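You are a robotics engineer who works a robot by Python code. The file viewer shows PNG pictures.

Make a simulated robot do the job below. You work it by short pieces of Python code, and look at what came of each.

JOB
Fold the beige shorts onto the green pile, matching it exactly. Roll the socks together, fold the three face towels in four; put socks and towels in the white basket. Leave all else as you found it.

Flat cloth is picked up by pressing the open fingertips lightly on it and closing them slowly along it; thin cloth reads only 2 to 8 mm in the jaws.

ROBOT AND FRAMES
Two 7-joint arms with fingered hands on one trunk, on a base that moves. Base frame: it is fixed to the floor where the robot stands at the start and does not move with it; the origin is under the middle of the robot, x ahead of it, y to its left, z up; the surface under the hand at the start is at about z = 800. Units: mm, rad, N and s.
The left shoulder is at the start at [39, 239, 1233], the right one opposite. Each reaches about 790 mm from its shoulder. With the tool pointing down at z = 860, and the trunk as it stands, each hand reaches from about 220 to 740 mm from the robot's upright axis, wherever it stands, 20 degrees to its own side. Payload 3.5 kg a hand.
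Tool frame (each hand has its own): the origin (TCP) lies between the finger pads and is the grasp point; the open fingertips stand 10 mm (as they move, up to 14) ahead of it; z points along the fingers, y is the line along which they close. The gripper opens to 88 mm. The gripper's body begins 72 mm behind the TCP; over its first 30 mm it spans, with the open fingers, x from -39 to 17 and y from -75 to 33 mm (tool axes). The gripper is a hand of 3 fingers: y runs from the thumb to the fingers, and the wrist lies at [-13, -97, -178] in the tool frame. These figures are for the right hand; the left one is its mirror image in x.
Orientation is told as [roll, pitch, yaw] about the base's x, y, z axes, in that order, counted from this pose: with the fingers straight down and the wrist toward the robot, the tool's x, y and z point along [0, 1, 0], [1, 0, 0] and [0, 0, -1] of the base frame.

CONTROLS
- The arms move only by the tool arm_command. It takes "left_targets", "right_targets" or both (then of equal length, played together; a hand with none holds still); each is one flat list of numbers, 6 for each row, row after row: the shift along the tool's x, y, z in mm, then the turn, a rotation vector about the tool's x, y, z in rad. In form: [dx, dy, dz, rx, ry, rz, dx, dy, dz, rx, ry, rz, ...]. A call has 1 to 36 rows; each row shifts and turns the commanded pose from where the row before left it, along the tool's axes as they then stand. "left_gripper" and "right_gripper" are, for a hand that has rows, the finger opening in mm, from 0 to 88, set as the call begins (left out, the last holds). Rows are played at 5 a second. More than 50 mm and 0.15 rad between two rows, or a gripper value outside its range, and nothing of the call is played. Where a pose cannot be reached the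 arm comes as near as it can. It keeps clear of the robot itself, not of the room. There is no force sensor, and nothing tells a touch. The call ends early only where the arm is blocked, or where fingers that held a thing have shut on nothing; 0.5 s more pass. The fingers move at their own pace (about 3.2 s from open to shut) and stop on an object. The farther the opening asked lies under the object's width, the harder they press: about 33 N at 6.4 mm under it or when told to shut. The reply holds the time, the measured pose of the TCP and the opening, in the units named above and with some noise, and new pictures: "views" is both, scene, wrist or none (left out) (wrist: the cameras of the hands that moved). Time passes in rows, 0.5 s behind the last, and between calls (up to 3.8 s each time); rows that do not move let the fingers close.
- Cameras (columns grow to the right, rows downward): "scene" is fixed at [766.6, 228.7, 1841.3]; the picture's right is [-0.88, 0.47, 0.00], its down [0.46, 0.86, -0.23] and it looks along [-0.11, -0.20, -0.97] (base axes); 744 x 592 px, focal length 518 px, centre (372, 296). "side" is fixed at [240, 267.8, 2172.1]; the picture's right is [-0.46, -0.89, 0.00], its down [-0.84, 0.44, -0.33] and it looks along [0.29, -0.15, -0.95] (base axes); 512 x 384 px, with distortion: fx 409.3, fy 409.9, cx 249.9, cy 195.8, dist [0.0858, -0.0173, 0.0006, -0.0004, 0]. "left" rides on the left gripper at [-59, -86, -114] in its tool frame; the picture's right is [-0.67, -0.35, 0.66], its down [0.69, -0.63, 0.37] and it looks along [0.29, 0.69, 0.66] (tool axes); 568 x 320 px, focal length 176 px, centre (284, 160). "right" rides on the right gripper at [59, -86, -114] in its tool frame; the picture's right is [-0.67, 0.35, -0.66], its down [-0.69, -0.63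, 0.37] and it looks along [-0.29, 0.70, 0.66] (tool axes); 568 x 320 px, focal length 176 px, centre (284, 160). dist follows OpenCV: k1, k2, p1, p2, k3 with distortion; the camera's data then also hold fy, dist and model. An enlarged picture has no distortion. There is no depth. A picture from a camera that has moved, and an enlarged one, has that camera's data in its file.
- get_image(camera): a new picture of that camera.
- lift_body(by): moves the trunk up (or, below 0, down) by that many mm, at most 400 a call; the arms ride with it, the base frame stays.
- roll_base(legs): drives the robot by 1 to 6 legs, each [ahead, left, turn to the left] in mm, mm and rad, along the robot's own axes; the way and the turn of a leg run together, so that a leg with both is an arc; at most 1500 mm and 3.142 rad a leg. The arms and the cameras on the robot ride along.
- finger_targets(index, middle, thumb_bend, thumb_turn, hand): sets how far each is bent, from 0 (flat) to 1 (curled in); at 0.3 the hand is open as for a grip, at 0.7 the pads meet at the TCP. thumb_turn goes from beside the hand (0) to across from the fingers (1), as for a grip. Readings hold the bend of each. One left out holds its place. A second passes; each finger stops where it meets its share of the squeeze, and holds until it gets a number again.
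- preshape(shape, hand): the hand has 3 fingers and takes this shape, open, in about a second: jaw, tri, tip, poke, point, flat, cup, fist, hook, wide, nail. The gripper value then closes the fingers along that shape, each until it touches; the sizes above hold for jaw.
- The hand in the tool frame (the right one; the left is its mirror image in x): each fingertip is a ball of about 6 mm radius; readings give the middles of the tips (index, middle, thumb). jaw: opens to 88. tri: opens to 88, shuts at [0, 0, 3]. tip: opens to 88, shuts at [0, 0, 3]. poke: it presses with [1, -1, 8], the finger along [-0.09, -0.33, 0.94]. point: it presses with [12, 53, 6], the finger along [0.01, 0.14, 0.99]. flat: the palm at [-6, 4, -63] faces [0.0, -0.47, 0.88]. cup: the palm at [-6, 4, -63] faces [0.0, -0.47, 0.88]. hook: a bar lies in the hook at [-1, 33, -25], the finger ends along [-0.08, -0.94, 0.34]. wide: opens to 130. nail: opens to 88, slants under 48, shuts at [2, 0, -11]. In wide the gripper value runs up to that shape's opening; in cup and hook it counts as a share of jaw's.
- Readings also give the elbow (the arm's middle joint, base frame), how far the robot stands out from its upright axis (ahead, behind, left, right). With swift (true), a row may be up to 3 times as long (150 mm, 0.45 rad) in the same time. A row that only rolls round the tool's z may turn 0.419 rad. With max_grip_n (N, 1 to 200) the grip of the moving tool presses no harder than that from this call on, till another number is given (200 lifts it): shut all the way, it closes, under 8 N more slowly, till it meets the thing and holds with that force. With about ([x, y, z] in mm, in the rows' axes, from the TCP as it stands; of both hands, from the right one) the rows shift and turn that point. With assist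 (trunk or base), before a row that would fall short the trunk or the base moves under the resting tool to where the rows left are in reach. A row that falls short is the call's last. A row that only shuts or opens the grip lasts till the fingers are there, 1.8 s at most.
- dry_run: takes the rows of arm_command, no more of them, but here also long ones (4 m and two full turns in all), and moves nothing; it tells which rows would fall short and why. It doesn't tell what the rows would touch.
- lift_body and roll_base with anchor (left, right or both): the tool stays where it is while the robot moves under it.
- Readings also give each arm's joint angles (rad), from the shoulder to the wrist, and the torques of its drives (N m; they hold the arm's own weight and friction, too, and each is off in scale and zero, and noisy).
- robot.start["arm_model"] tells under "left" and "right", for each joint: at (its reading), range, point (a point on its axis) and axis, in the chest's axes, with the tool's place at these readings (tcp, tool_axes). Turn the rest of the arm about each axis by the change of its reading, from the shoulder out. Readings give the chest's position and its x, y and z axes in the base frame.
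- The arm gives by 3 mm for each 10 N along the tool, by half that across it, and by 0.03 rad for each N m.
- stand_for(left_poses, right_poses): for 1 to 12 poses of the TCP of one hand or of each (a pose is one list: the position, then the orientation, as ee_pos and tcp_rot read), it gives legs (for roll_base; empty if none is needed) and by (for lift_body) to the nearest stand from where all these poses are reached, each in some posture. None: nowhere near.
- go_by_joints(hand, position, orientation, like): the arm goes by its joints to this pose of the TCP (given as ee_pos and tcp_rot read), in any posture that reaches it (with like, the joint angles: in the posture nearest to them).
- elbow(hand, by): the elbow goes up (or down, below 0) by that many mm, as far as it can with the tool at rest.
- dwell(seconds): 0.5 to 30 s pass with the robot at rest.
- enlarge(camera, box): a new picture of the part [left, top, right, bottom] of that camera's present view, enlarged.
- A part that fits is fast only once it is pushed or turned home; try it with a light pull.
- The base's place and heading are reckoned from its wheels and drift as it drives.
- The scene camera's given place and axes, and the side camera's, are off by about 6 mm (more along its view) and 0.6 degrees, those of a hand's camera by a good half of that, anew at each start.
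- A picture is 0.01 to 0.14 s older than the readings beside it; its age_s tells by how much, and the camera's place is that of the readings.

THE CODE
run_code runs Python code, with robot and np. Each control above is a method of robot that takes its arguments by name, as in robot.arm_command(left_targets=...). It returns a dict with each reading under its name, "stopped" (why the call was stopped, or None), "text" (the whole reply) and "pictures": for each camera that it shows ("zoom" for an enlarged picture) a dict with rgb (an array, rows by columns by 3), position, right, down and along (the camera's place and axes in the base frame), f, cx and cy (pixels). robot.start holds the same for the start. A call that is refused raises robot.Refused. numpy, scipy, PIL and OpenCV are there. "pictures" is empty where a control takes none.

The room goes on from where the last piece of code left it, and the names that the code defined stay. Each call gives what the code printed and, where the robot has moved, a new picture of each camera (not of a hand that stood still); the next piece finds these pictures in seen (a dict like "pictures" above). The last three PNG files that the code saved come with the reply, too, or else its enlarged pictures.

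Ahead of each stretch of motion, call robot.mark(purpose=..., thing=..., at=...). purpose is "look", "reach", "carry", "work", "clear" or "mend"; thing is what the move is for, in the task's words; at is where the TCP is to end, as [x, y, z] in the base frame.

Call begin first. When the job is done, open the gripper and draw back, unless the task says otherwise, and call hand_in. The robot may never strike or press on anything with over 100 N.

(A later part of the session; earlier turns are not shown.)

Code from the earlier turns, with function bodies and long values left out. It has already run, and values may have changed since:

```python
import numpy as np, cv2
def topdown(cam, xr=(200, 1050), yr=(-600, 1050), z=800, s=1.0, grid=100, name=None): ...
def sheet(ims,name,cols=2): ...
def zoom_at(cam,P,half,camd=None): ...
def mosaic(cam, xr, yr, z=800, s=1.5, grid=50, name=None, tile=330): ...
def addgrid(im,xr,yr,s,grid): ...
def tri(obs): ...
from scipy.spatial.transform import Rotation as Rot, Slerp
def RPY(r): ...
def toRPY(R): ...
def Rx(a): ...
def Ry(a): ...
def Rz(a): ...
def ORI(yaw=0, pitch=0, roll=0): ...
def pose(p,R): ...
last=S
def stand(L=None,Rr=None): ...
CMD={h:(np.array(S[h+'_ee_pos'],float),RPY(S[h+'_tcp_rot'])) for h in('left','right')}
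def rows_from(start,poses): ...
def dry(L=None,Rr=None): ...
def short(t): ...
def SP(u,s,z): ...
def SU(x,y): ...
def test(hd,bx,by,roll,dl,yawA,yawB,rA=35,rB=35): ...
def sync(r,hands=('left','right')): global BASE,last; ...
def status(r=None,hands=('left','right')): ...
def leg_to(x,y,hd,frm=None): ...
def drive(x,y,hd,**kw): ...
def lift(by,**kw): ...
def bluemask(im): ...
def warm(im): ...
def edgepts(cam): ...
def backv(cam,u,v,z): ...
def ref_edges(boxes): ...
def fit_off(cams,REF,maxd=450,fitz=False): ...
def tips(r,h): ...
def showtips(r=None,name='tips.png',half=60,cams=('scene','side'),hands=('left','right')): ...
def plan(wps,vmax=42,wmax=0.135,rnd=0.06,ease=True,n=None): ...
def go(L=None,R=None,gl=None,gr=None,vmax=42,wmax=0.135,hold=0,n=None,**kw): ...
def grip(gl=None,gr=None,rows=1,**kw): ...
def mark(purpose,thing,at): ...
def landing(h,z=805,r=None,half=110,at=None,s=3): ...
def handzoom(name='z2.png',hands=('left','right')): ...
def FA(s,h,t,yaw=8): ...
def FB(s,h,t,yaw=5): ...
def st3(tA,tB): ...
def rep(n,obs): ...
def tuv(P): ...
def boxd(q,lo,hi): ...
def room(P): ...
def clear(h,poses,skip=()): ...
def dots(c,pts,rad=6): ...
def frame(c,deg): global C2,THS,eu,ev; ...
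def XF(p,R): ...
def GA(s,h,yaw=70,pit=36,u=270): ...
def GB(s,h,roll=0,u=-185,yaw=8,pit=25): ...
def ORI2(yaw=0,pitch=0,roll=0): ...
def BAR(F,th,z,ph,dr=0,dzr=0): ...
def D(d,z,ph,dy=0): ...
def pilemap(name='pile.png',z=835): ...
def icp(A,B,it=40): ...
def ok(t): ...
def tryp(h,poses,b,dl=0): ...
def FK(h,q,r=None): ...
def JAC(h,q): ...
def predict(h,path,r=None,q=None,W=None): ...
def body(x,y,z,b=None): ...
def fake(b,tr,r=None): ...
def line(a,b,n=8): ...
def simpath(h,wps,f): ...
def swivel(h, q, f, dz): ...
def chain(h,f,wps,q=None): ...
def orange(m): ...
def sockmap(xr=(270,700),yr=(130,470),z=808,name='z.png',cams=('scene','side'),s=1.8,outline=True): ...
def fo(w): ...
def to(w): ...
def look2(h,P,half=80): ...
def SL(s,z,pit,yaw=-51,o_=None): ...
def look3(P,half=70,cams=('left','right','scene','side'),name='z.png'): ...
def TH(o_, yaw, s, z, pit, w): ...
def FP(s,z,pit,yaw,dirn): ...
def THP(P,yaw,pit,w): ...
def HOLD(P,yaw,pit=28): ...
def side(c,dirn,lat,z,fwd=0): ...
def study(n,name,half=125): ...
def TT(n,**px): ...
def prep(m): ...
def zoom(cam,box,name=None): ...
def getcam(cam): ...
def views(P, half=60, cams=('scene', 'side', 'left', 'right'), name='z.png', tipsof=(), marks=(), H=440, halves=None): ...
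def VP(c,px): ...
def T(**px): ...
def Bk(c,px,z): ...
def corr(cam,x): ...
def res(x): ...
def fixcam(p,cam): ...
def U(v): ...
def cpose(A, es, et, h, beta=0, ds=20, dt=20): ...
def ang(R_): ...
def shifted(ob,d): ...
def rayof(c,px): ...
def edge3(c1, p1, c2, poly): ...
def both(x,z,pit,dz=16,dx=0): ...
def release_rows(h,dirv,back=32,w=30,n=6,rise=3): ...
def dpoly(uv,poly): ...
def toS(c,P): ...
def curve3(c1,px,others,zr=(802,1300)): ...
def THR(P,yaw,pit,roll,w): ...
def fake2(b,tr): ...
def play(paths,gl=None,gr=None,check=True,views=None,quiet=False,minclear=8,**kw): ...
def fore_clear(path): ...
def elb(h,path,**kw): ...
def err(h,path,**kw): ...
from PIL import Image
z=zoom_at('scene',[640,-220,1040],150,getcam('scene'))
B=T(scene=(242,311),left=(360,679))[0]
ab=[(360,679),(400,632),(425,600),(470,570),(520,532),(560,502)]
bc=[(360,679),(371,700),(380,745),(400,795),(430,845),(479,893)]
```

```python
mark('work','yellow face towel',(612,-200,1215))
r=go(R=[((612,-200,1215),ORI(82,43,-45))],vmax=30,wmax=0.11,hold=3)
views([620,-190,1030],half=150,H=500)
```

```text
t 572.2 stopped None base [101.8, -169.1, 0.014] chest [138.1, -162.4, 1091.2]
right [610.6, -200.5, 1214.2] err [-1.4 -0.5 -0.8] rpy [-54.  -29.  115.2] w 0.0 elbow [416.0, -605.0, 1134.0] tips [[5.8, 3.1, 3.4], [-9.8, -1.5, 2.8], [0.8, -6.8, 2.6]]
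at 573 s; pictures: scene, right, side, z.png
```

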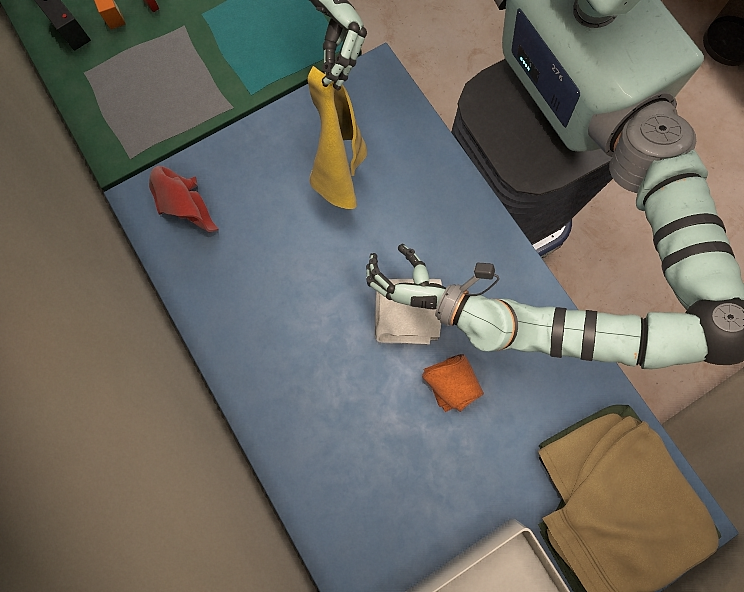

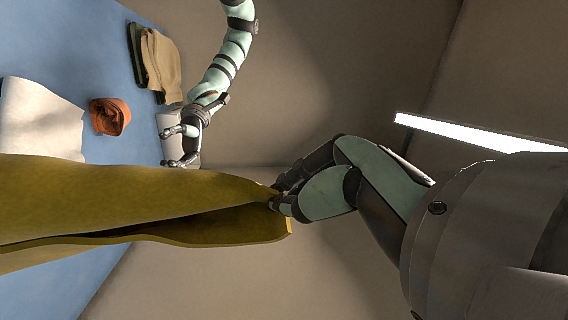

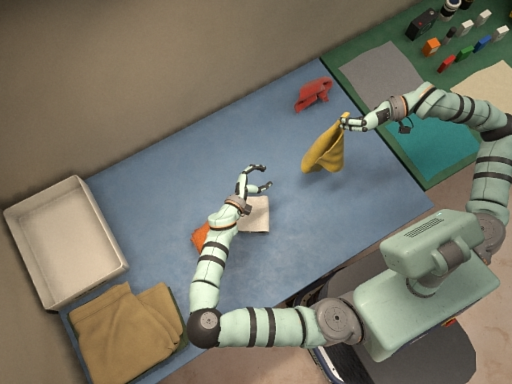

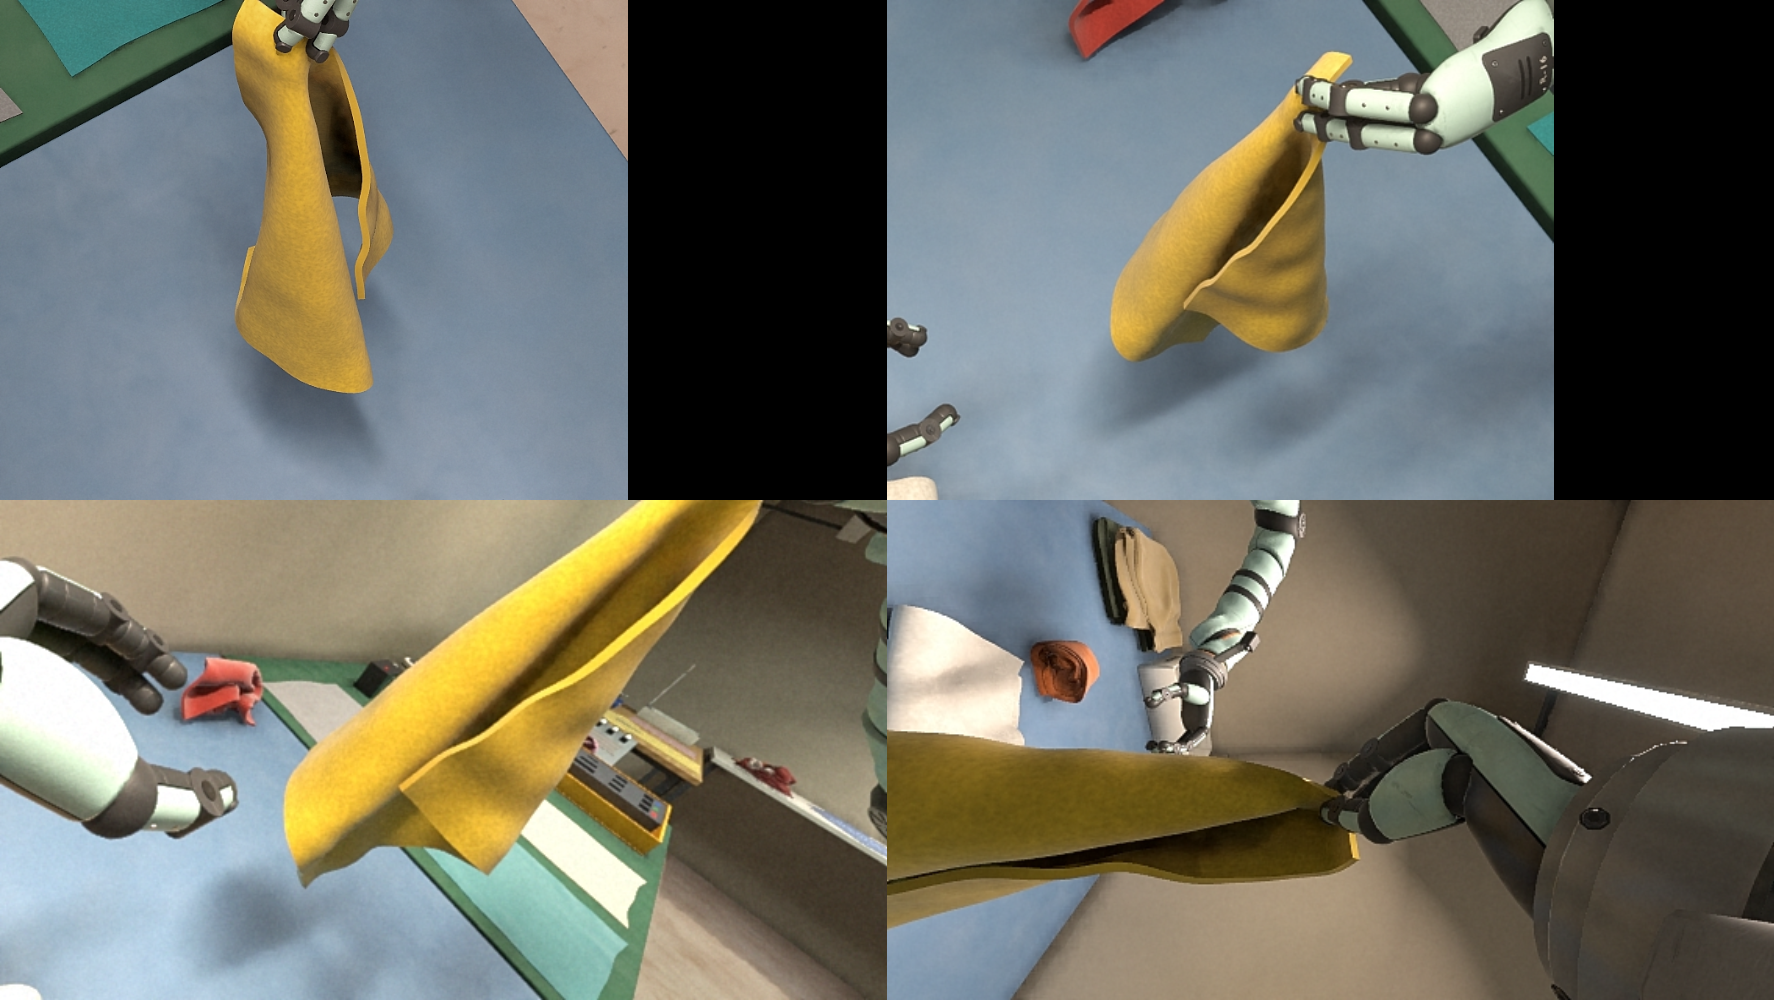

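```python
print('B',T(scene=(362,298),side=(1186,306),left=(403,790)))
ab=[(403,790),(445,757),(465,748),(510,715),(560,685),(620,640),(690,580),(750,510)]
for p in [(359,270),(366,243),(362,210),(366,180),(359,130)]:
    print('AB',edge3('scene',p,'left',ab))
bc=[(403,790),(425,818),(450,845),(488,874)]
for p in [(1200,311),(1220,320),(1245,343),(1280,351)]:
    print('BC',edge3('side',p,'left',bc))
print('far lobe bottom',curve3('side',(1133,360),{'left':[(287,790),(286,820),(296,860),(305,886)],'scene':[(372,385),(355,393),(320,385),(280,365)]}))
```

```text
B (array([ 608.6, -158.9, 1008.4]), [3.1, 2.3, 5.3])
AB (array([ 606.8, -158.4, 1048.1]), 0.0)
AB (array([ 601.9, -156.9, 1078.1]), 0.1)
AB (array([ 598.8, -166. , 1097.8]), 0.0)
AB (array([ 595.2, -166.3, 1125.3]), 0.1)
AB (array([ 594.8, -171.8, 1164.6]), 0.0)
BC (array([ 601.9, -168. , 1001.1]), 0.1)
BC (array([ 592.7, -177.6,  996. ]), 0.1)
BC (array([ 572.8, -183.6,  995.1]), 0.1)
BC (array([ 562.1, -202.8,  988.1]), 1.7)
far lobe bottom (array([ 615.6, -140.8,  923.8]), array([0., 1.]))
at 573 s; pictures: none, as the robot has not moved
```

```python
Pg,Rg=cpose((608,-159,1008),(-0.35,-0.92,-0.15),(-0.08,0,1),'left',0,ds=18,dt=20)
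print(Pg,Rg.round(2))
pre=Pg-72*Rg[:,2]
p=plan({'left':[(pre,Rg)]},25,0.1); print(elb('left',p['left']),err('left',p['left']))
p2=plan({'left':[(pre,Rg),(Pg,Rg)]},25,0.1); print(elb('left',p2['left']))
mark('reach','yellow face towel',Pg)
p['left']+=[p['left'][-1]]*2
r=play(p,gl=34)
views([610,-160,1030],half=75,H=500,tipsof=('left',),cams=('scene','side','left'))
```

```text
[ 600.25520107 -175.13381292 1025.45617857] [[ 0.12  0.93 -0.35]
 [ 0.11 -0.37 -0.92]
 [-0.99  0.07 -0.15]]
('elbow end', [408.0, 283.0, 1141.0], 'q', [1.68, 1.22, -1.64, 1.8, 0.53, 0.56, 2.18], 'min clear', [('white', (158, 6, 'w')), ('sock', (162, 4, 'w'))]) 0.1
('elbow end', [430.0, 263.0, 1106.0], 'q', [1.56, 1.09, -1.45, 1.9, 0.73, 0.28, 2.06], 'min clear', [('white', (148, 9, 'w')), ('sock', (162, 4, 'w'))])
t 575.5 stopped None base [101.9, -169.1, 0.014] chest [138.4, -162.8, 1091.2]
left [626.1, -109.0, 1034.7] err [ 0.5 -0.4 -1.6] rpy [-80.9  -4.3 -21.8] w 35.0 elbow [405.0, 283.0, 1143.0] tips [[-4.9, 23.2, 2.9], [8.5, 23.0, 2.9], [0.0, -22.7, 1.5]]
at 576 s; pictures: scene, left, side, z.png
```

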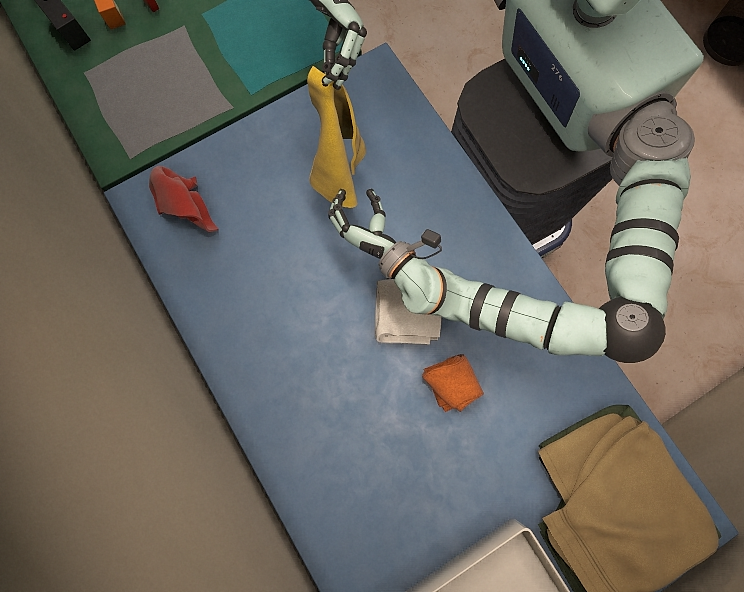

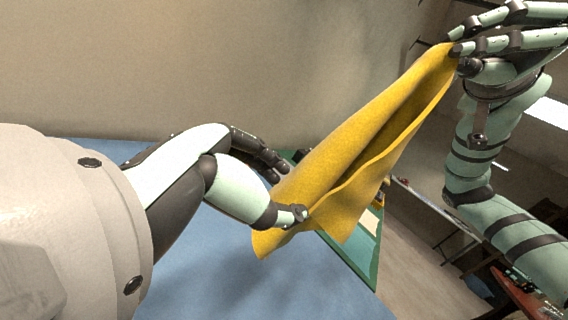

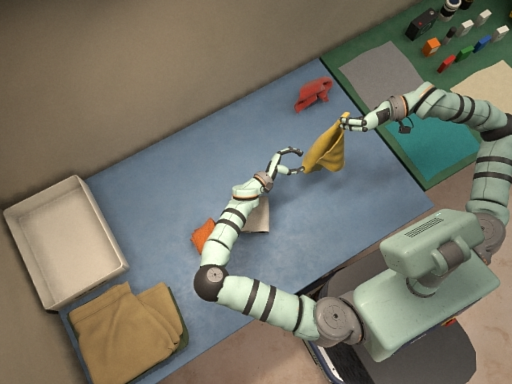

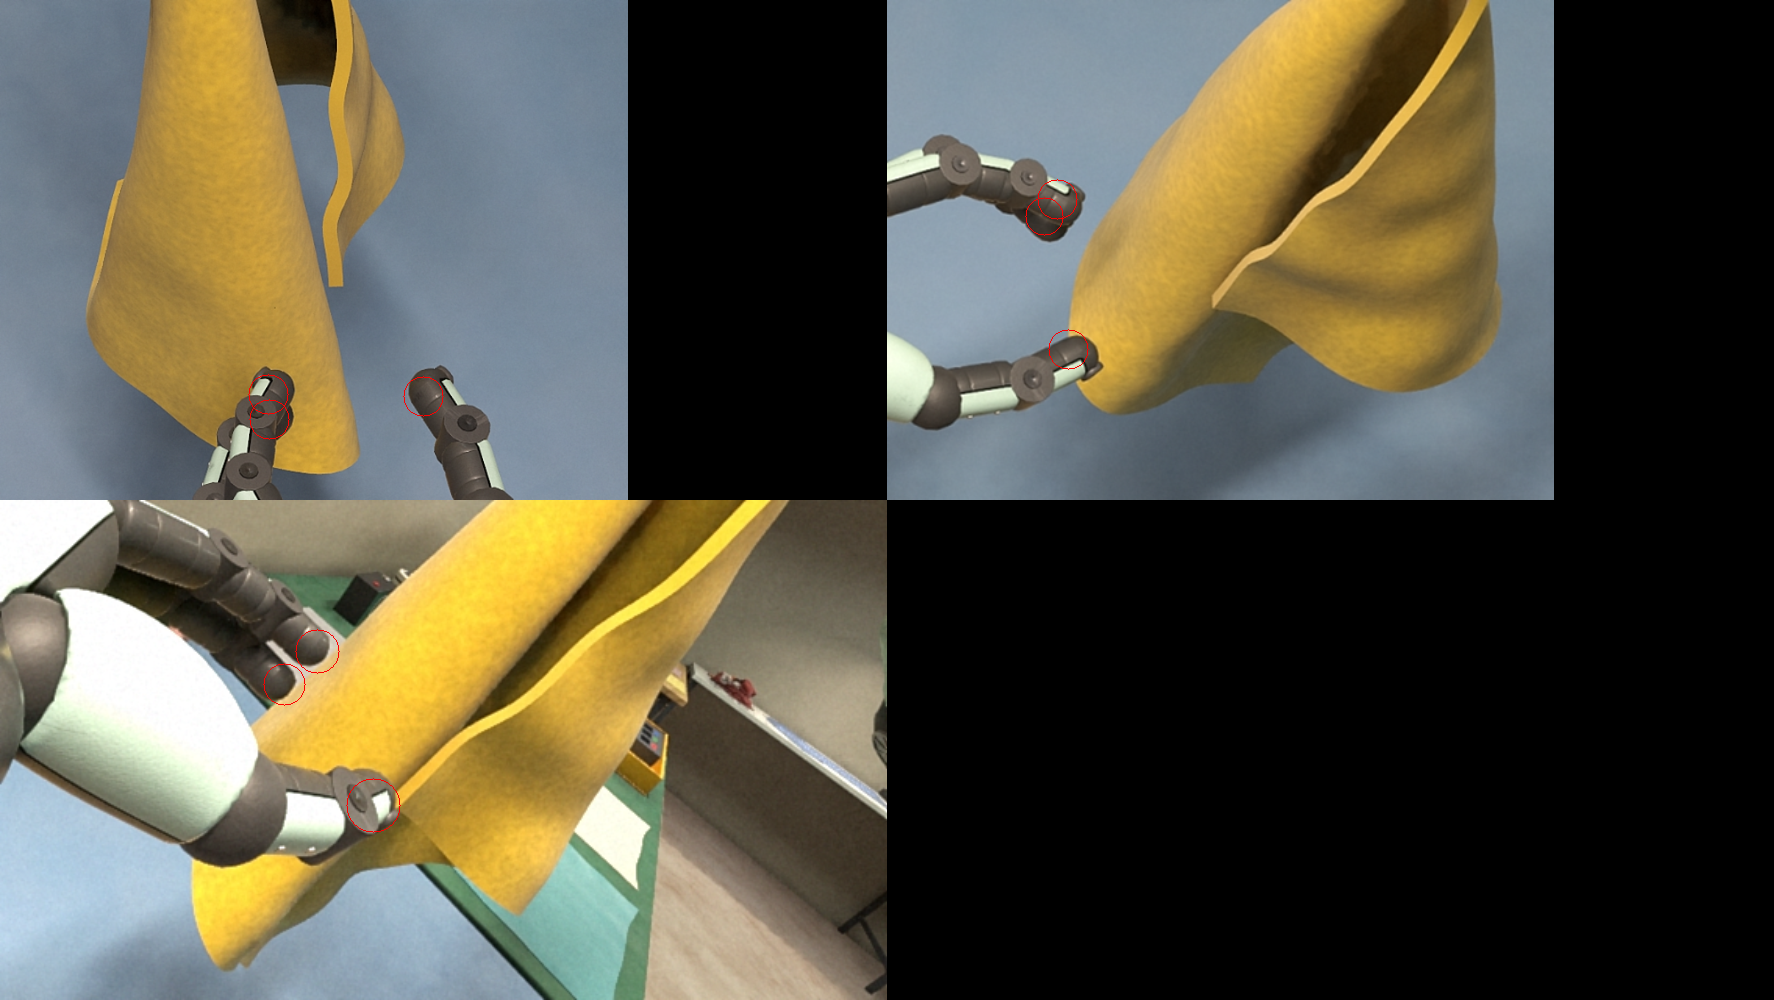

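```python
print('B',T(scene=(336,286),side=(1216,305),left=(401,808)))
ab=[(401,805),(440,760),(470,732),(510,708),(545,685),(595,635),(660,595),(720,540)]
for p in [(332,250),(330,215),(343,175),(338,120),(336,95)]:
    print('AB',edge3('scene',p,'left',ab))
bc=[(401,808),(440,848),(480,885),(517,914)]
for p in [(1240,311),(1265,322),(1295,345),(1340,380)]:
    print('BC',edge3('side',p,'left',bc))
# far lobe's near surface
for px in [(310,220),(322,275),(340,350)]:
    print('lobe',curve3('scene',px,{'side':[(1340,60),(1290,160),(1230,250),(1170,330),(1120,400)]}))
print(tips(last,'left'))
```

```text
B (array([ 606.5, -157.4, 1007.3]), [0.7, 1.9, 2.5])
AB (array([ 607.9, -153.8, 1039.2]), 0.0)
AB (array([ 605.5, -158.8, 1050.2]), 0.1)
AB (array([ 600.9, -157.6, 1072.1]), 0.0)
AB (array([ 598.6, -163.8, 1091.4]), 0.1)
AB (array([ 597. , -167.5, 1097.9]), 0.0)
BC (array([ 600.3, -164. , 1004.2]), 0.1)
BC (array([ 594.7, -170. , 1001.2]), 0.0)
BC (array([ 584.3, -174.8,  999.5]), 0.0)
BC (array([ 568.4, -181.5,  998.5]), 0.1)
lobe (array([ 610.1, -163. , 1044.5]), array([0.]))
lobe (array([ 610.3, -157.2, 1019.3]), array([0.]))
lobe (array([ 610.4, -147.6,  984.9]), array([0.]))
[[ 645.9183016  -120.85806721 1040.80583031]
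 [ 647.44142365 -119.18556999 1027.59663457]
 [ 604.55272394 -101.96428749 1032.76256775]]
at 576 s; pictures: none, as the robot has not moved
```

```python
mark('work','yellow face towel',(612,-200,1215))
r=go(R=[((612,-200,1215),ORI(84,29,-45))],vmax=20,wmax=0.05,hold=5)
views([605,-165,1030],half=85,H=500,tipsof=('left',),cams=('scene','side','left'))
```

```text
t 578.2 stopped None base [101.8, -169.1, 0.014] chest [138.4, -162.7, 1091.2]
right [611.0, -201.6, 1214.2] err [-1.  -1.6 -0.8] rpy [-49.  -20.2 105.4] w 0.0 elbow [408.0, -601.0, 1181.0] tips [[5.8, 3.1, 3.4], [-9.8, -1.5, 2.8], [0.8, -6.8, 2.6]]
at 578 s; pictures: scene, right, side, z.png
```

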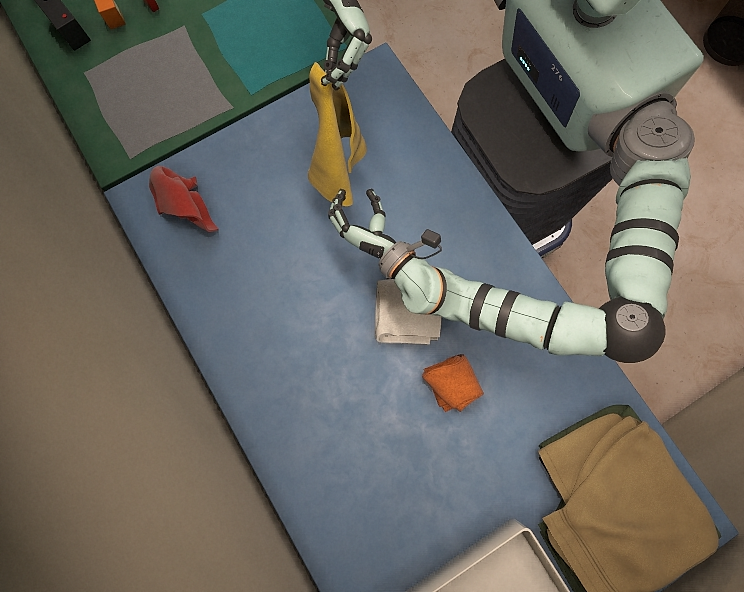

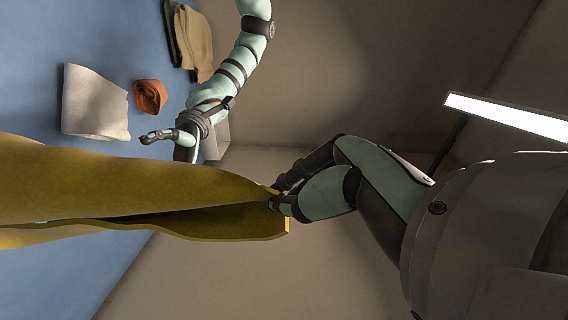

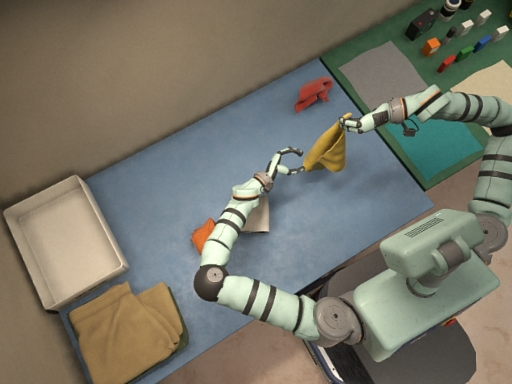

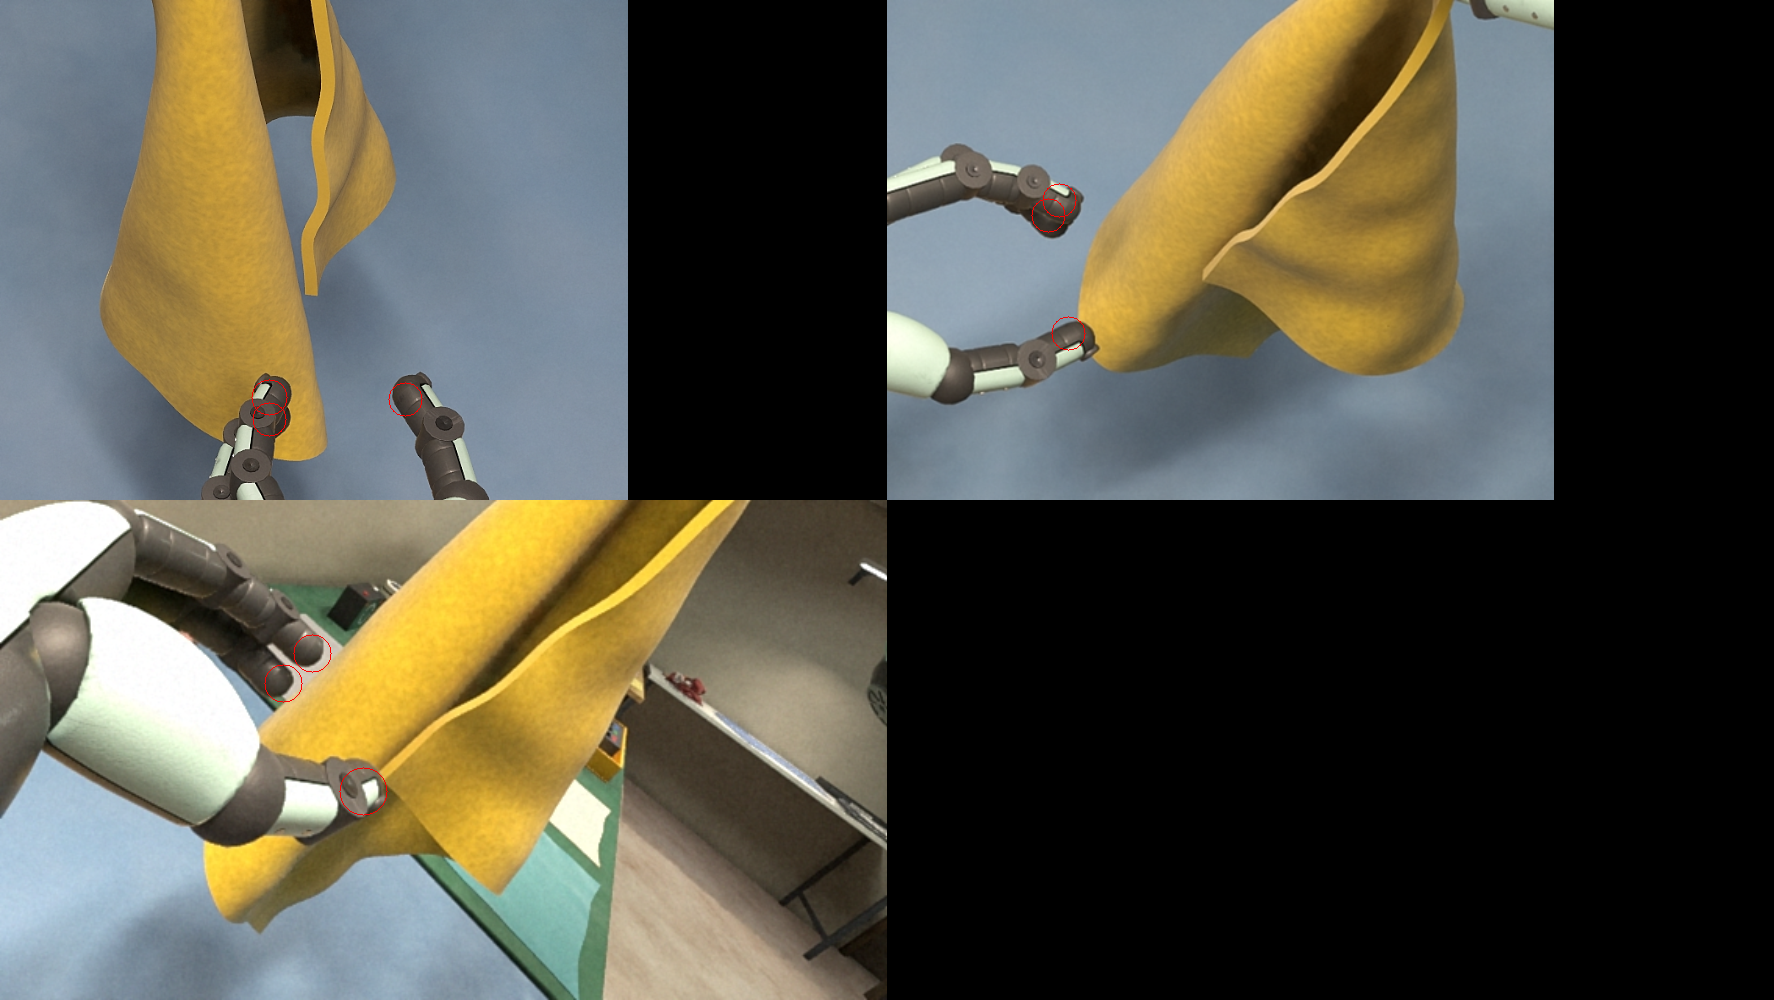

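```python
print('B',T(scene=(311,295),side=(1205,278)))
abs_=[(1205,274),(1238,238),(1256,231),(1290,192),(1312,184),(1370,112),(1415,55),(1445,5)]
for p in [(308,265),(308,235),(322,205),(320,170),(319,140),(327,100),(326,60),(320,20)]:
    print('AB',p,edge3('scene',p,'side',abs_))
bc=[(385,782),(420,820),(460,862),(500,893)]
for p in [(1230,288),(1255,303),(1290,335),(1330,368)]:
    print('BC',edge3('side',p,'left',bc))
# lobe silhouette in the scene camera, at guessed y
for px in [(250,40),(263,110),(277,170),(290,235),(302,290),(315,370)]:
    o,d=rayof('scene',px)
    print(px,[(o+d*(y-o[1])/d[1]).round() .tolist() for y in (-150,-160,-170,-180)])
for px in [(1090,240),(1130,195),(1180,130),(1230,60)]:
    o,d=rayof('side',px)
    print('side sil',px,[(o+d*(z-o[2])/d[2]).round() .tolist() for z in (950,1000,1050,1100)])
```

```text
B (array([ 609.6, -163.2, 1005.4]), [0.3, 0.3])
AB (308, 265) (array([ 608.7, -166. , 1022.5]), 0.0)
AB (308, 235) (array([ 606.7, -168.3, 1038.6]), 0.0)
AB (322, 205) (array([ 601. , -167.6, 1055.2]), 0.0)
AB (320, 170) (array([ 599.3, -171. , 1071.3]), 0.0)
AB (319, 140) (array([ 597.8, -173.2, 1085.6]), 0.0)
AB (327, 100) (array([ 592.7, -176.4, 1101.2]), 0.1)
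AB (326, 60) (array([ 591.1, -178.7, 1119.7]), 0.1)
AB (320, 20) (array([ 590.6, -182.6, 1136.1]), 0.2)
BC (array([ 602.7, -169.4, 1003.5]), 0.1)
BC (array([ 594.9, -175.4, 1000.3]), 0.0)
BC (array([ 579.8, -181. ,  997.4]), 0.0)
BC (array([ 562.8, -186.9,  997.5]), 0.0)
(250, 40) [[627.0, -150.0, 1199.0], [623.0, -160.0, 1182.0], [619.0, -170.0, 1164.0], [615.0, -180.0, 1147.0]]
(263, 110) [[625.0, -150.0, 1161.0], [621.0, -160.0, 1143.0], [617.0, -170.0, 1124.0], [613.0, -180.0, 1106.0]]
(277, 170) [[623.0, -150.0, 1125.0], [619.0, -160.0, 1105.0], [615.0, -170.0, 1086.0], [611.0, -180.0, 1067.0]]
(290, 235) [[621.0, -150.0, 1082.0], [617.0, -160.0, 1061.0], [613.0, -170.0, 1041.0], [608.0, -180.0, 1020.0]]
(302, 290) [[618.0, -150.0, 1041.0], [614.0, -160.0, 1020.0], [610.0, -170.0, 998.0], [606.0, -180.0, 977.0]]
(315, 370) [[616.0, -150.0, 977.0], [612.0, -160.0, 954.0], [608.0, -170.0, 930.0], [604.0, -180.0, 907.0]]
side sil (1090, 240) [[659.0, -154.0, 950.0], [642.0, -137.0, 1000.0], [625.0, -120.0, 1050.0], [609.0, -103.0, 1100.0]]
side sil (1130, 195) [[668.0, -176.0, 950.0], [651.0, -158.0, 1000.0], [633.0, -140.0, 1050.0], [616.0, -122.0, 1100.0]]
side sil (1180, 130) [[682.0, -205.0, 950.0], [664.0, -186.0, 1000.0], [647.0, -167.0, 1050.0], [629.0, -148.0, 1100.0]]
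side sil (1230, 60) [[698.0, -236.0, 950.0], [680.0, -216.0, 1000.0], [661.0, -196.0, 1050.0], [643.0, -175.0, 1100.0]]
at 578 s; pictures: none, as the robot has not moved
```

```python
_,Rg=cpose((609.6,-163.2,1005.4),(-0.42,-0.89,-0.17),(-0.1,-0.12,1),'left',0)
fb=np.array([1.8,23.1,2.9])
FP=lambda P:(np.array(P,float)-Rg@fb,Rg)
w=[FP((612,-138,1088)),FP((606,-166,1092)),FP((601,-186,1086)),FP((603,-187,1023))]
p=plan({'left':w},[30,16,14,18],0.1); print(len(p['left']),elb('left',p['left']),err('left',p['left']))
mark('reach','yellow face towel',w[-1][0])
p['left']+=[p['left'][-1]]*1
r=play(p,gl=34)
views([600,-175,1025],half=70,H=500,tipsof=('left',),cams=('scene','side','left'))
```

```text
11 ('elbow end', [430.0, 262.0, 1124.0], 'q', [1.64, 1.11, -1.54, 1.92, 0.6, 0.34, 2.2], 'min clear', [('white', (153, 10, 'w')), ('sock', (170, 0, 'w'))]) 0.4
t 580.7 stopped None base [101.8, -169.1, 0.014] chest [138.5, -162.9, 1091.2]
left [584.3, -175.1, 1022.2] err [ 1.1 -0.4 -2.2] rpy [-80.1  -2.4 -25.7] w 35.0 elbow [427.0, 262.0, 1124.0] tips [[-4.9, 23.2, 2.9], [8.5, 23.0, 2.9], [0.0, -22.7, 1.5]]
at 581 s; pictures: scene, left, side, z.png
```

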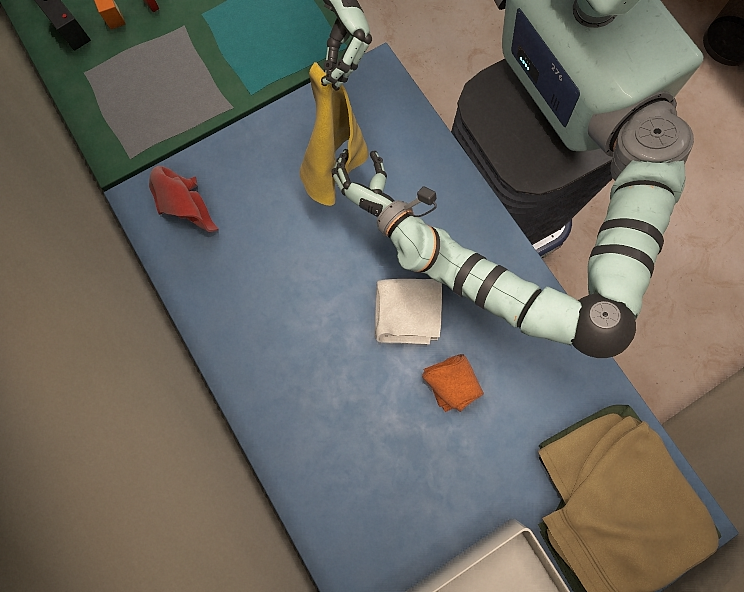

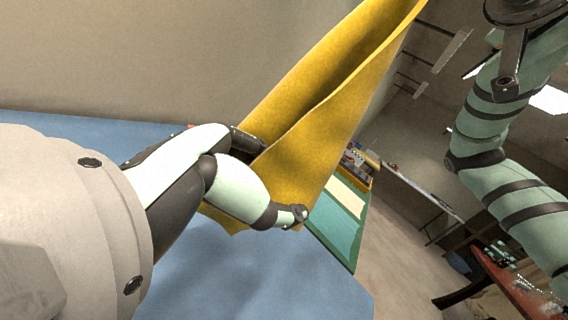

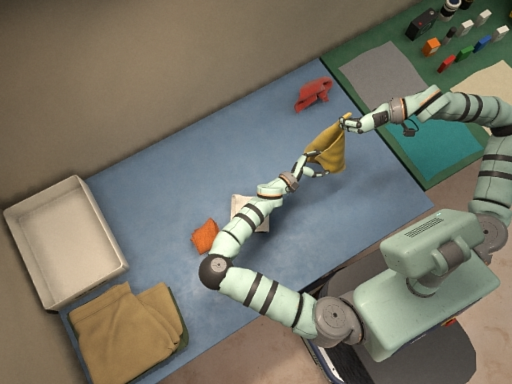

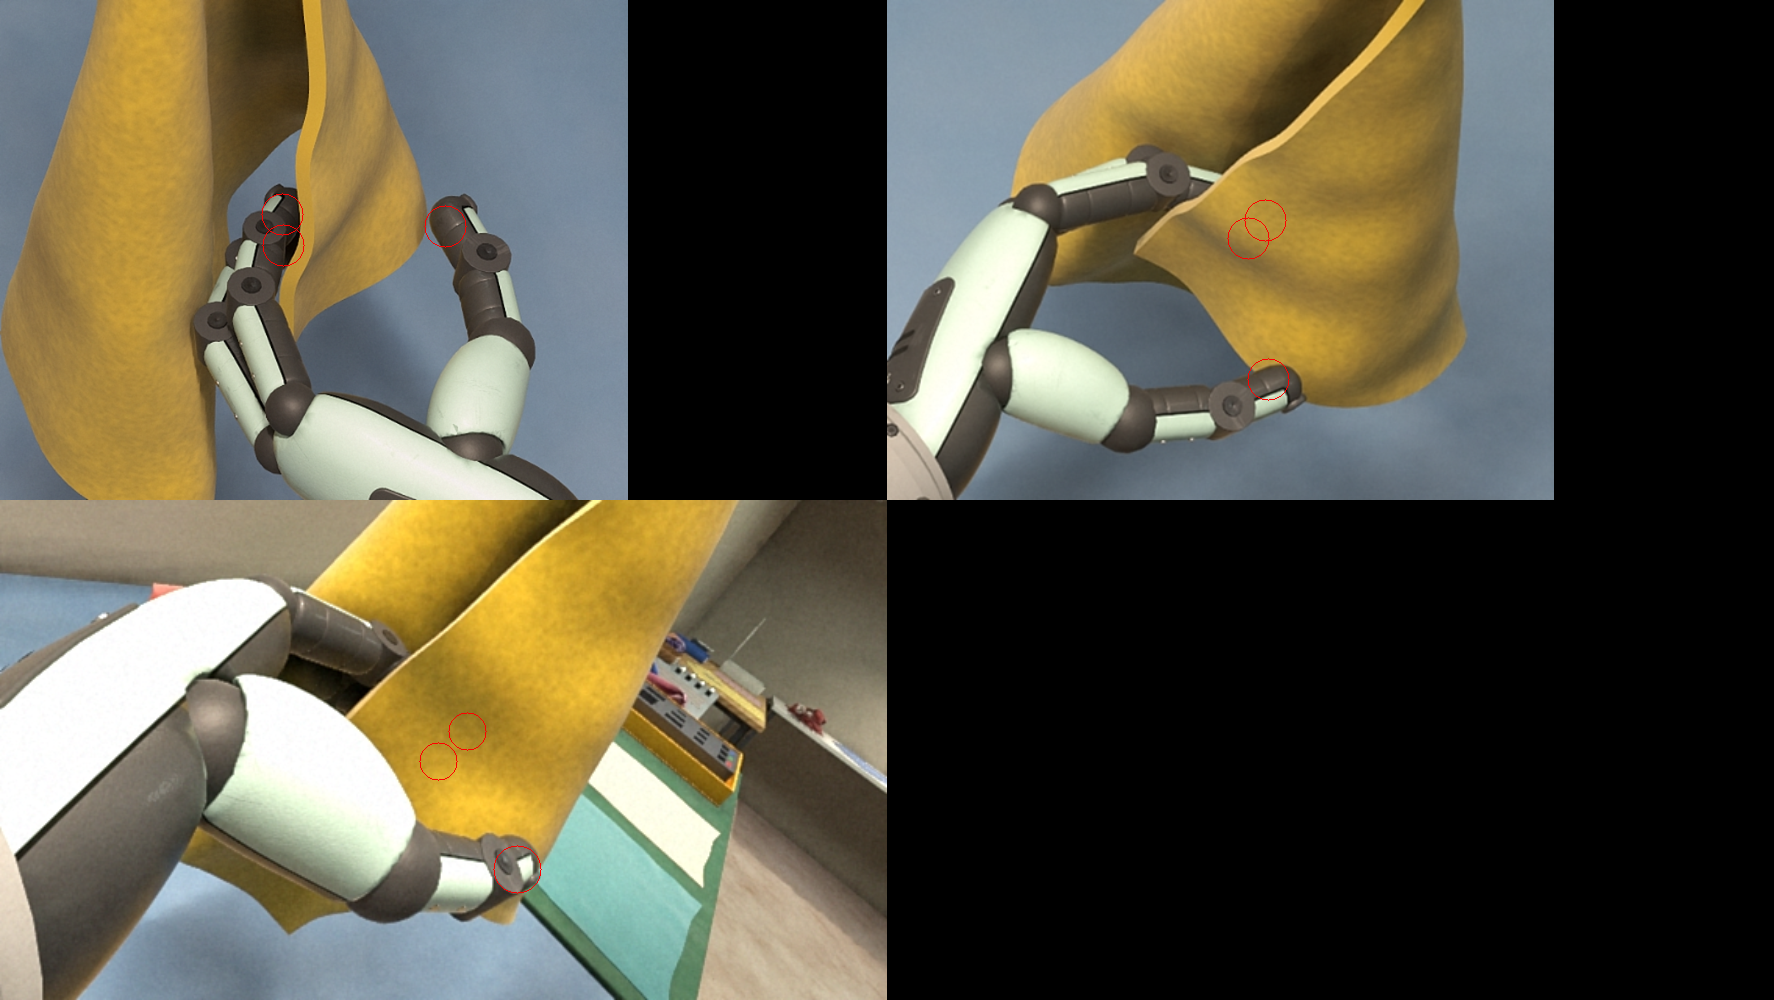

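```python
B=T(scene=(288,338),side=(1137,252)); print(B)
P0,R_=CMD['left']; Pm=np.array(last['left_ee_pos'])
print('B in tool',(R_.T@(B[0]-Pm)).round(1))
abs_=[(1137,248),(1165,215),(1190,203),(1235,165),(1280,138),(1340,85)]
for p in [(287,300),(300,265),(307,230),(303,170)]:
    Q=edge3('scene',p,'side',abs_); print('AB',Q,(R_.T@(Q[0]-Pm)).round(1))
for p in [(305,325),(335,305),(380,283)]:
    Q=edge3('scene',p,'side',[(1137,252),(1170,267),(1195,295),(1225,335),(1255,370),(1310,404)]); print('BC',Q,(R_.T@(Q[0]-Pm)).round(1))
```

```text
(array([ 616.5, -158.5, 1014.2]), [2.0, 2.0])
B in tool [ 13.6  21.5 -27. ]
AB (array([ 615.5, -161.5, 1034.2]), 0.1) [ -6.6  22.7 -27.3]
AB (array([ 610.6, -161.7, 1049.6]), 0.0) [-22.3  18.9 -27.7]
AB (array([ 607.1, -163. , 1063.7]), 0.1) [-36.7  16.9 -27.4]
AB (array([ 604.1, -169.3, 1082.7]), 0.1) [-56.6  17.6 -23.8]
BC (array([ 590. , -211. ,  908.5]), 0.0) [107.6  16.3  48.9]
BC (array([ 603.6, -156.3, 1029.4]), 0.0) [ -2.4   9.5 -26.1]
BC (array([ 597.5, -139.7, 1064.9]), 0.0) [-35.8  -1.8 -44.4]
at 581 s; pictures: none, as the robot has not moved
```

```python
P0,R_=CMD['left']
path=[]
for i in range(1,8):
    s=min(1,i/3); u=min(1,max(0,(i-0.5)/5.3))
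    path.append((P0+R_@np.array([-6*s,16*u,-13*s]),R_))
mark('reach','yellow face towel',path[-1][0])
r=play({'left':path},gl=0,max_grip_n=15)
views([600,-170,1025],half=60,H=500,tipsof=('left',),cams=('scene','side','left'))
```

```text
t 583.1 stopped None base [101.8, -169.1, 0.014] chest [138.4, -162.9, 1091.2]
left [602.8, -171.5, 1030.7] err [ 0.3 -0.7 -2.4] rpy [-80.1  -2.4 -25.7] w 0.0 elbow [431.0, 255.0, 1137.0] tips [[-5.6, 4.4, 4.1], [10.0, 3.0, 4.4], [0.1, -9.9, 3.2]]
at 584 s; pictures: scene, left, side, z.png
```

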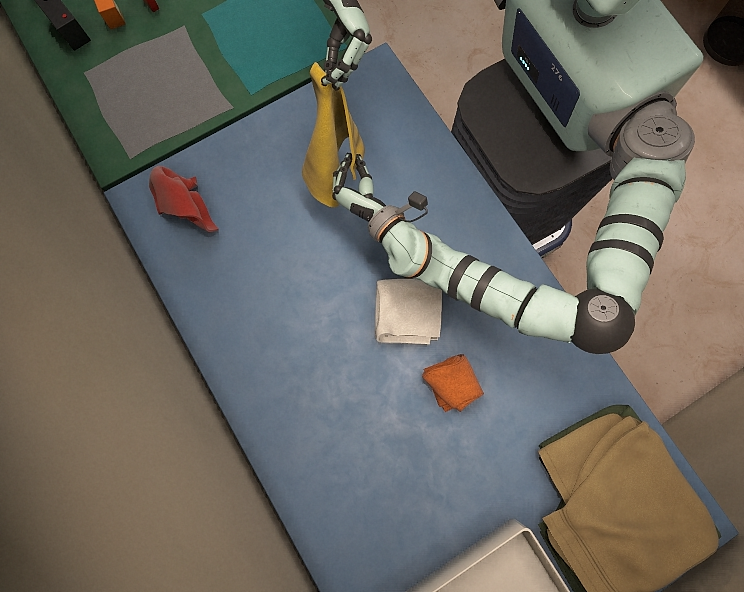

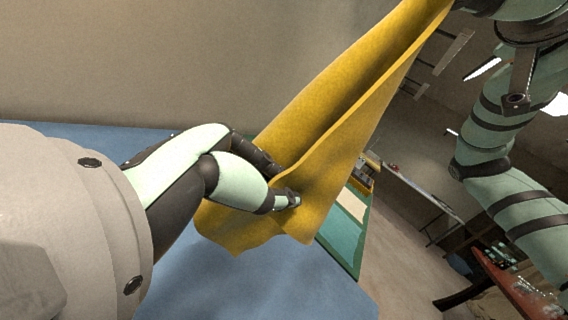

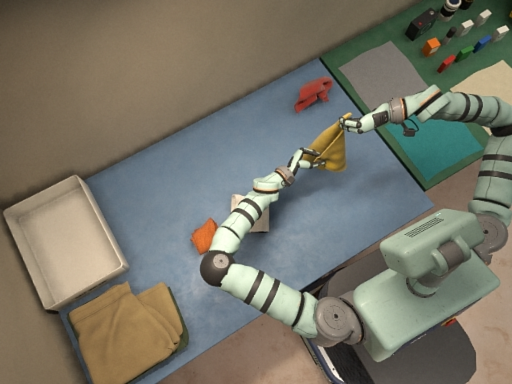

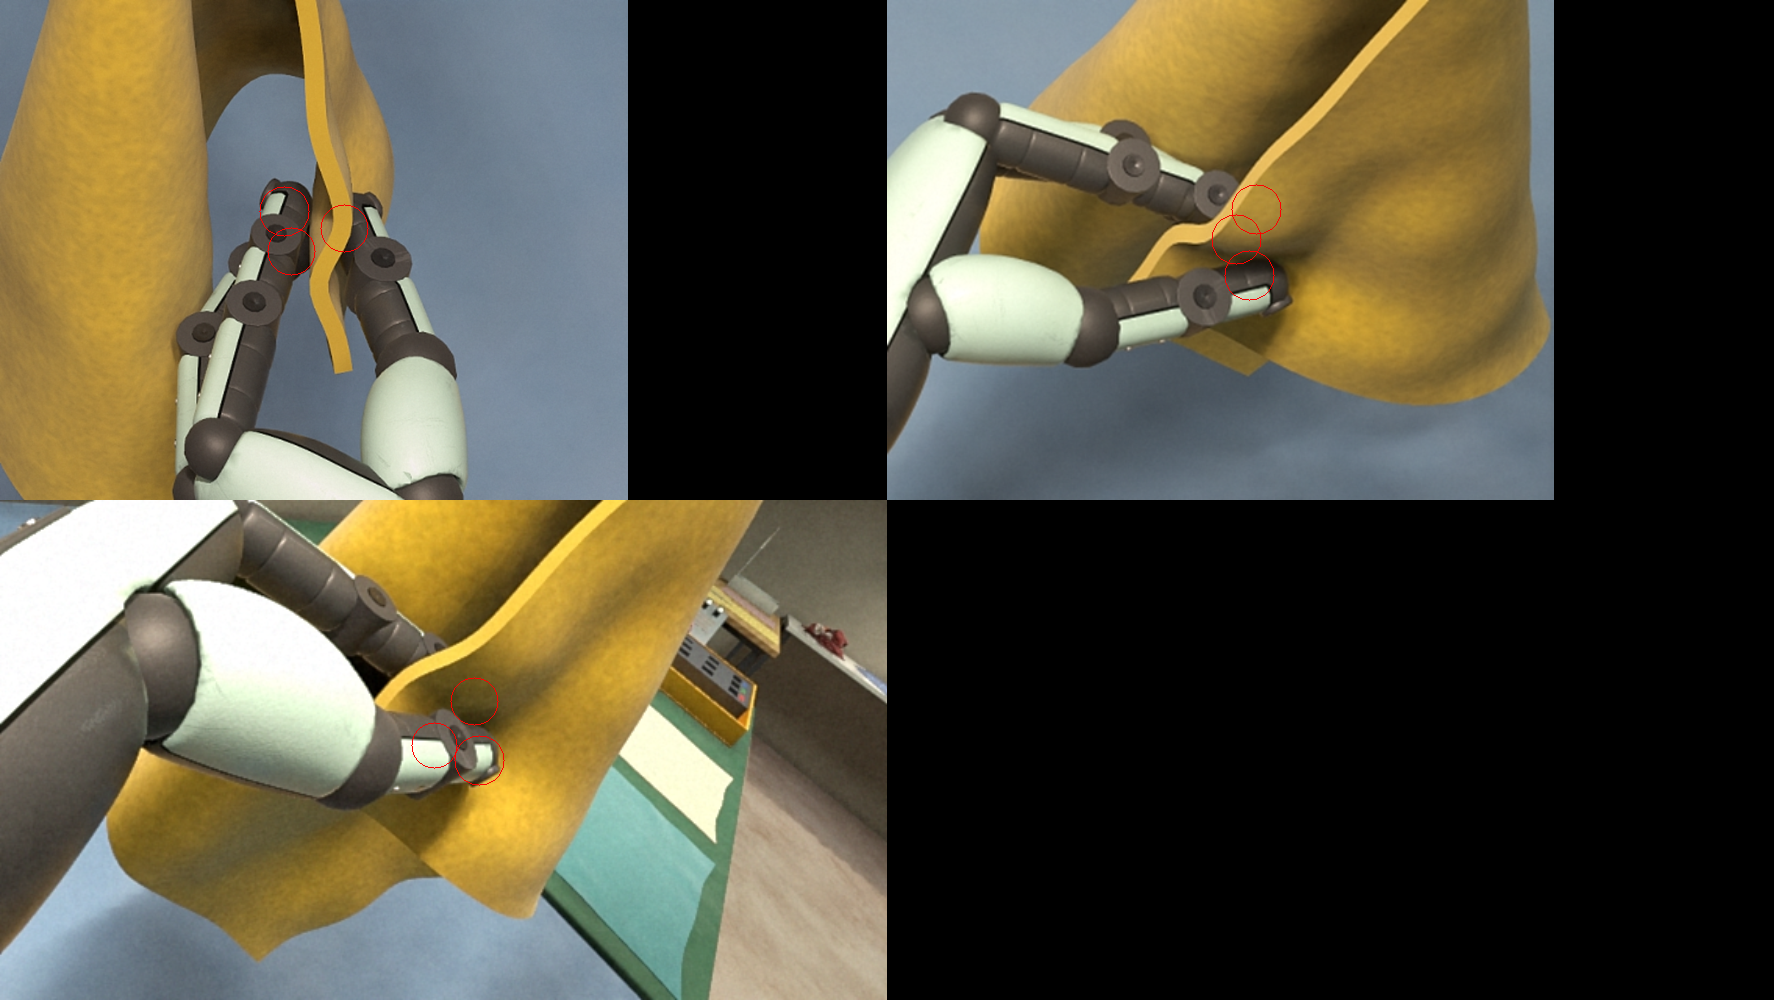

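```python
P0,R_=CMD['left']; Pm=np.array(last['left_ee_pos'])
def onplane(c,px,P,n):
    o,d=rayof(c,px); return o+d*((P-o)@n)/(d@n)
for c,px in [('side',(1130,283)),('side',(1170,237)),('side',(1215,228)),('side',(1260,168)),('side',(1190,345)),('side',(1280,365))]:
    Q=onplane(c,px,Pm+R_@[0,-3,0],R_[:,1]); print(c,px,(R_.T@(Q-Pm)).round(1))
Q=curve3('scene',(343,372),{'side':[(1260,168),(1215,228),(1170,237),(1130,283),(1100,320)]}); print(Q,(R_.T@(Q[0]-Pm)).round(1))
def spread(Mend,dist,RL,RR,K=6,bulge=(0,0,0),ang=0):
    pl,Rl=CMD['left']; pr,Rr=CMD['right']; M0=(pl+pr)/2; d0=pl-pr; L0=np.linalg.norm(d0); u0=d0/L0; u1=Rz(ang)@np.array([0,1.,0])
    rv=np.cross(u0,u1); rv=rv/np.linalg.norm(rv)*np.arccos(u0@u1)
    sl=Slerp([0,1],Rot.from_matrix([Rl,RL])); sr=Slerp([0,1],Rot.from_matrix([Rr,RR])); W={'left':[],'right':[]}
    for k in range(1,K+1):
        s=k/K; M=M0+(np.array(Mend,float)-M0)*s+np.array(bulge)*np.sin(np.pi*s); d=Rot.from_rotvec(rv*s).apply(u0)*(L0+(dist-L0)*s*s)
        W['left'].append((M+d/2,sl(s).as_matrix())); W['right'].append((M-d/2,sr(s).as_matrix()))
    return W
W=spread((600,-205,1085),202,ORI(0,25,-11),ORI(0,25,11))
p=plan(W,35,0.12); print(len(p['left']))
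for h in p: print(h,err(h,p[h]),elb(h,p[h]),clear(h,p[h]))
print(dry(L=p['left'],Rr=p['right'])[:300])
```

```text
side (1130, 283) [ 24.6  -3.  -17.7]
side (1170, 237) [ -4.8  -3.  -17.6]
side (1215, 228) [-11.2  -3.   -8.8]
side (1260, 168) [-47.1  -3.  -10.6]
side (1190, 345) [63.8 -3.  10.9]
side (1280, 365) [75.4 -3.  38.5]
(array([ 607. , -144.7, 1013.2]), array([1.])) [ 21.4  -8.5 -22.7]
17
left 0.1 ('elbow end', [362.0, 170.0, 1342.0], 'q', [2.67, 0.99, -2.06, 2.29, 1.29, -1.26, 2.57], 'min clear', [('white', (165, 0, 'w')), ('table', (195, 0, 'w'))]) (195, 0, 'wrist', 'table')
right 0.1 ('elbow end', [382.0, -623.0, 1187.0], 'q', [1.78, 1.4, -1.1, 2.43, 1.4, -1.67, 2.19], 'min clear', [('table2', (302, 0, 'elbow')), ('table', (335, 0, 'elbow'))]) (320, 16, 'palm', 'table')
every row is in reach
left fingertips at the last pose, as now bent (base frame): [[604.0, -110.0, 1082.0], [603.0, -100.0, 1079.0], [593.0, -108.0, 1075.0]]
right fingertips at the last pose, as now bent (base frame): [[603.0, -300.0, 1083.0], [598.0, -315.0, 1078.0], [594.0, -304.0, 1079.0]]
at 585 s; pictures: scene, side
```

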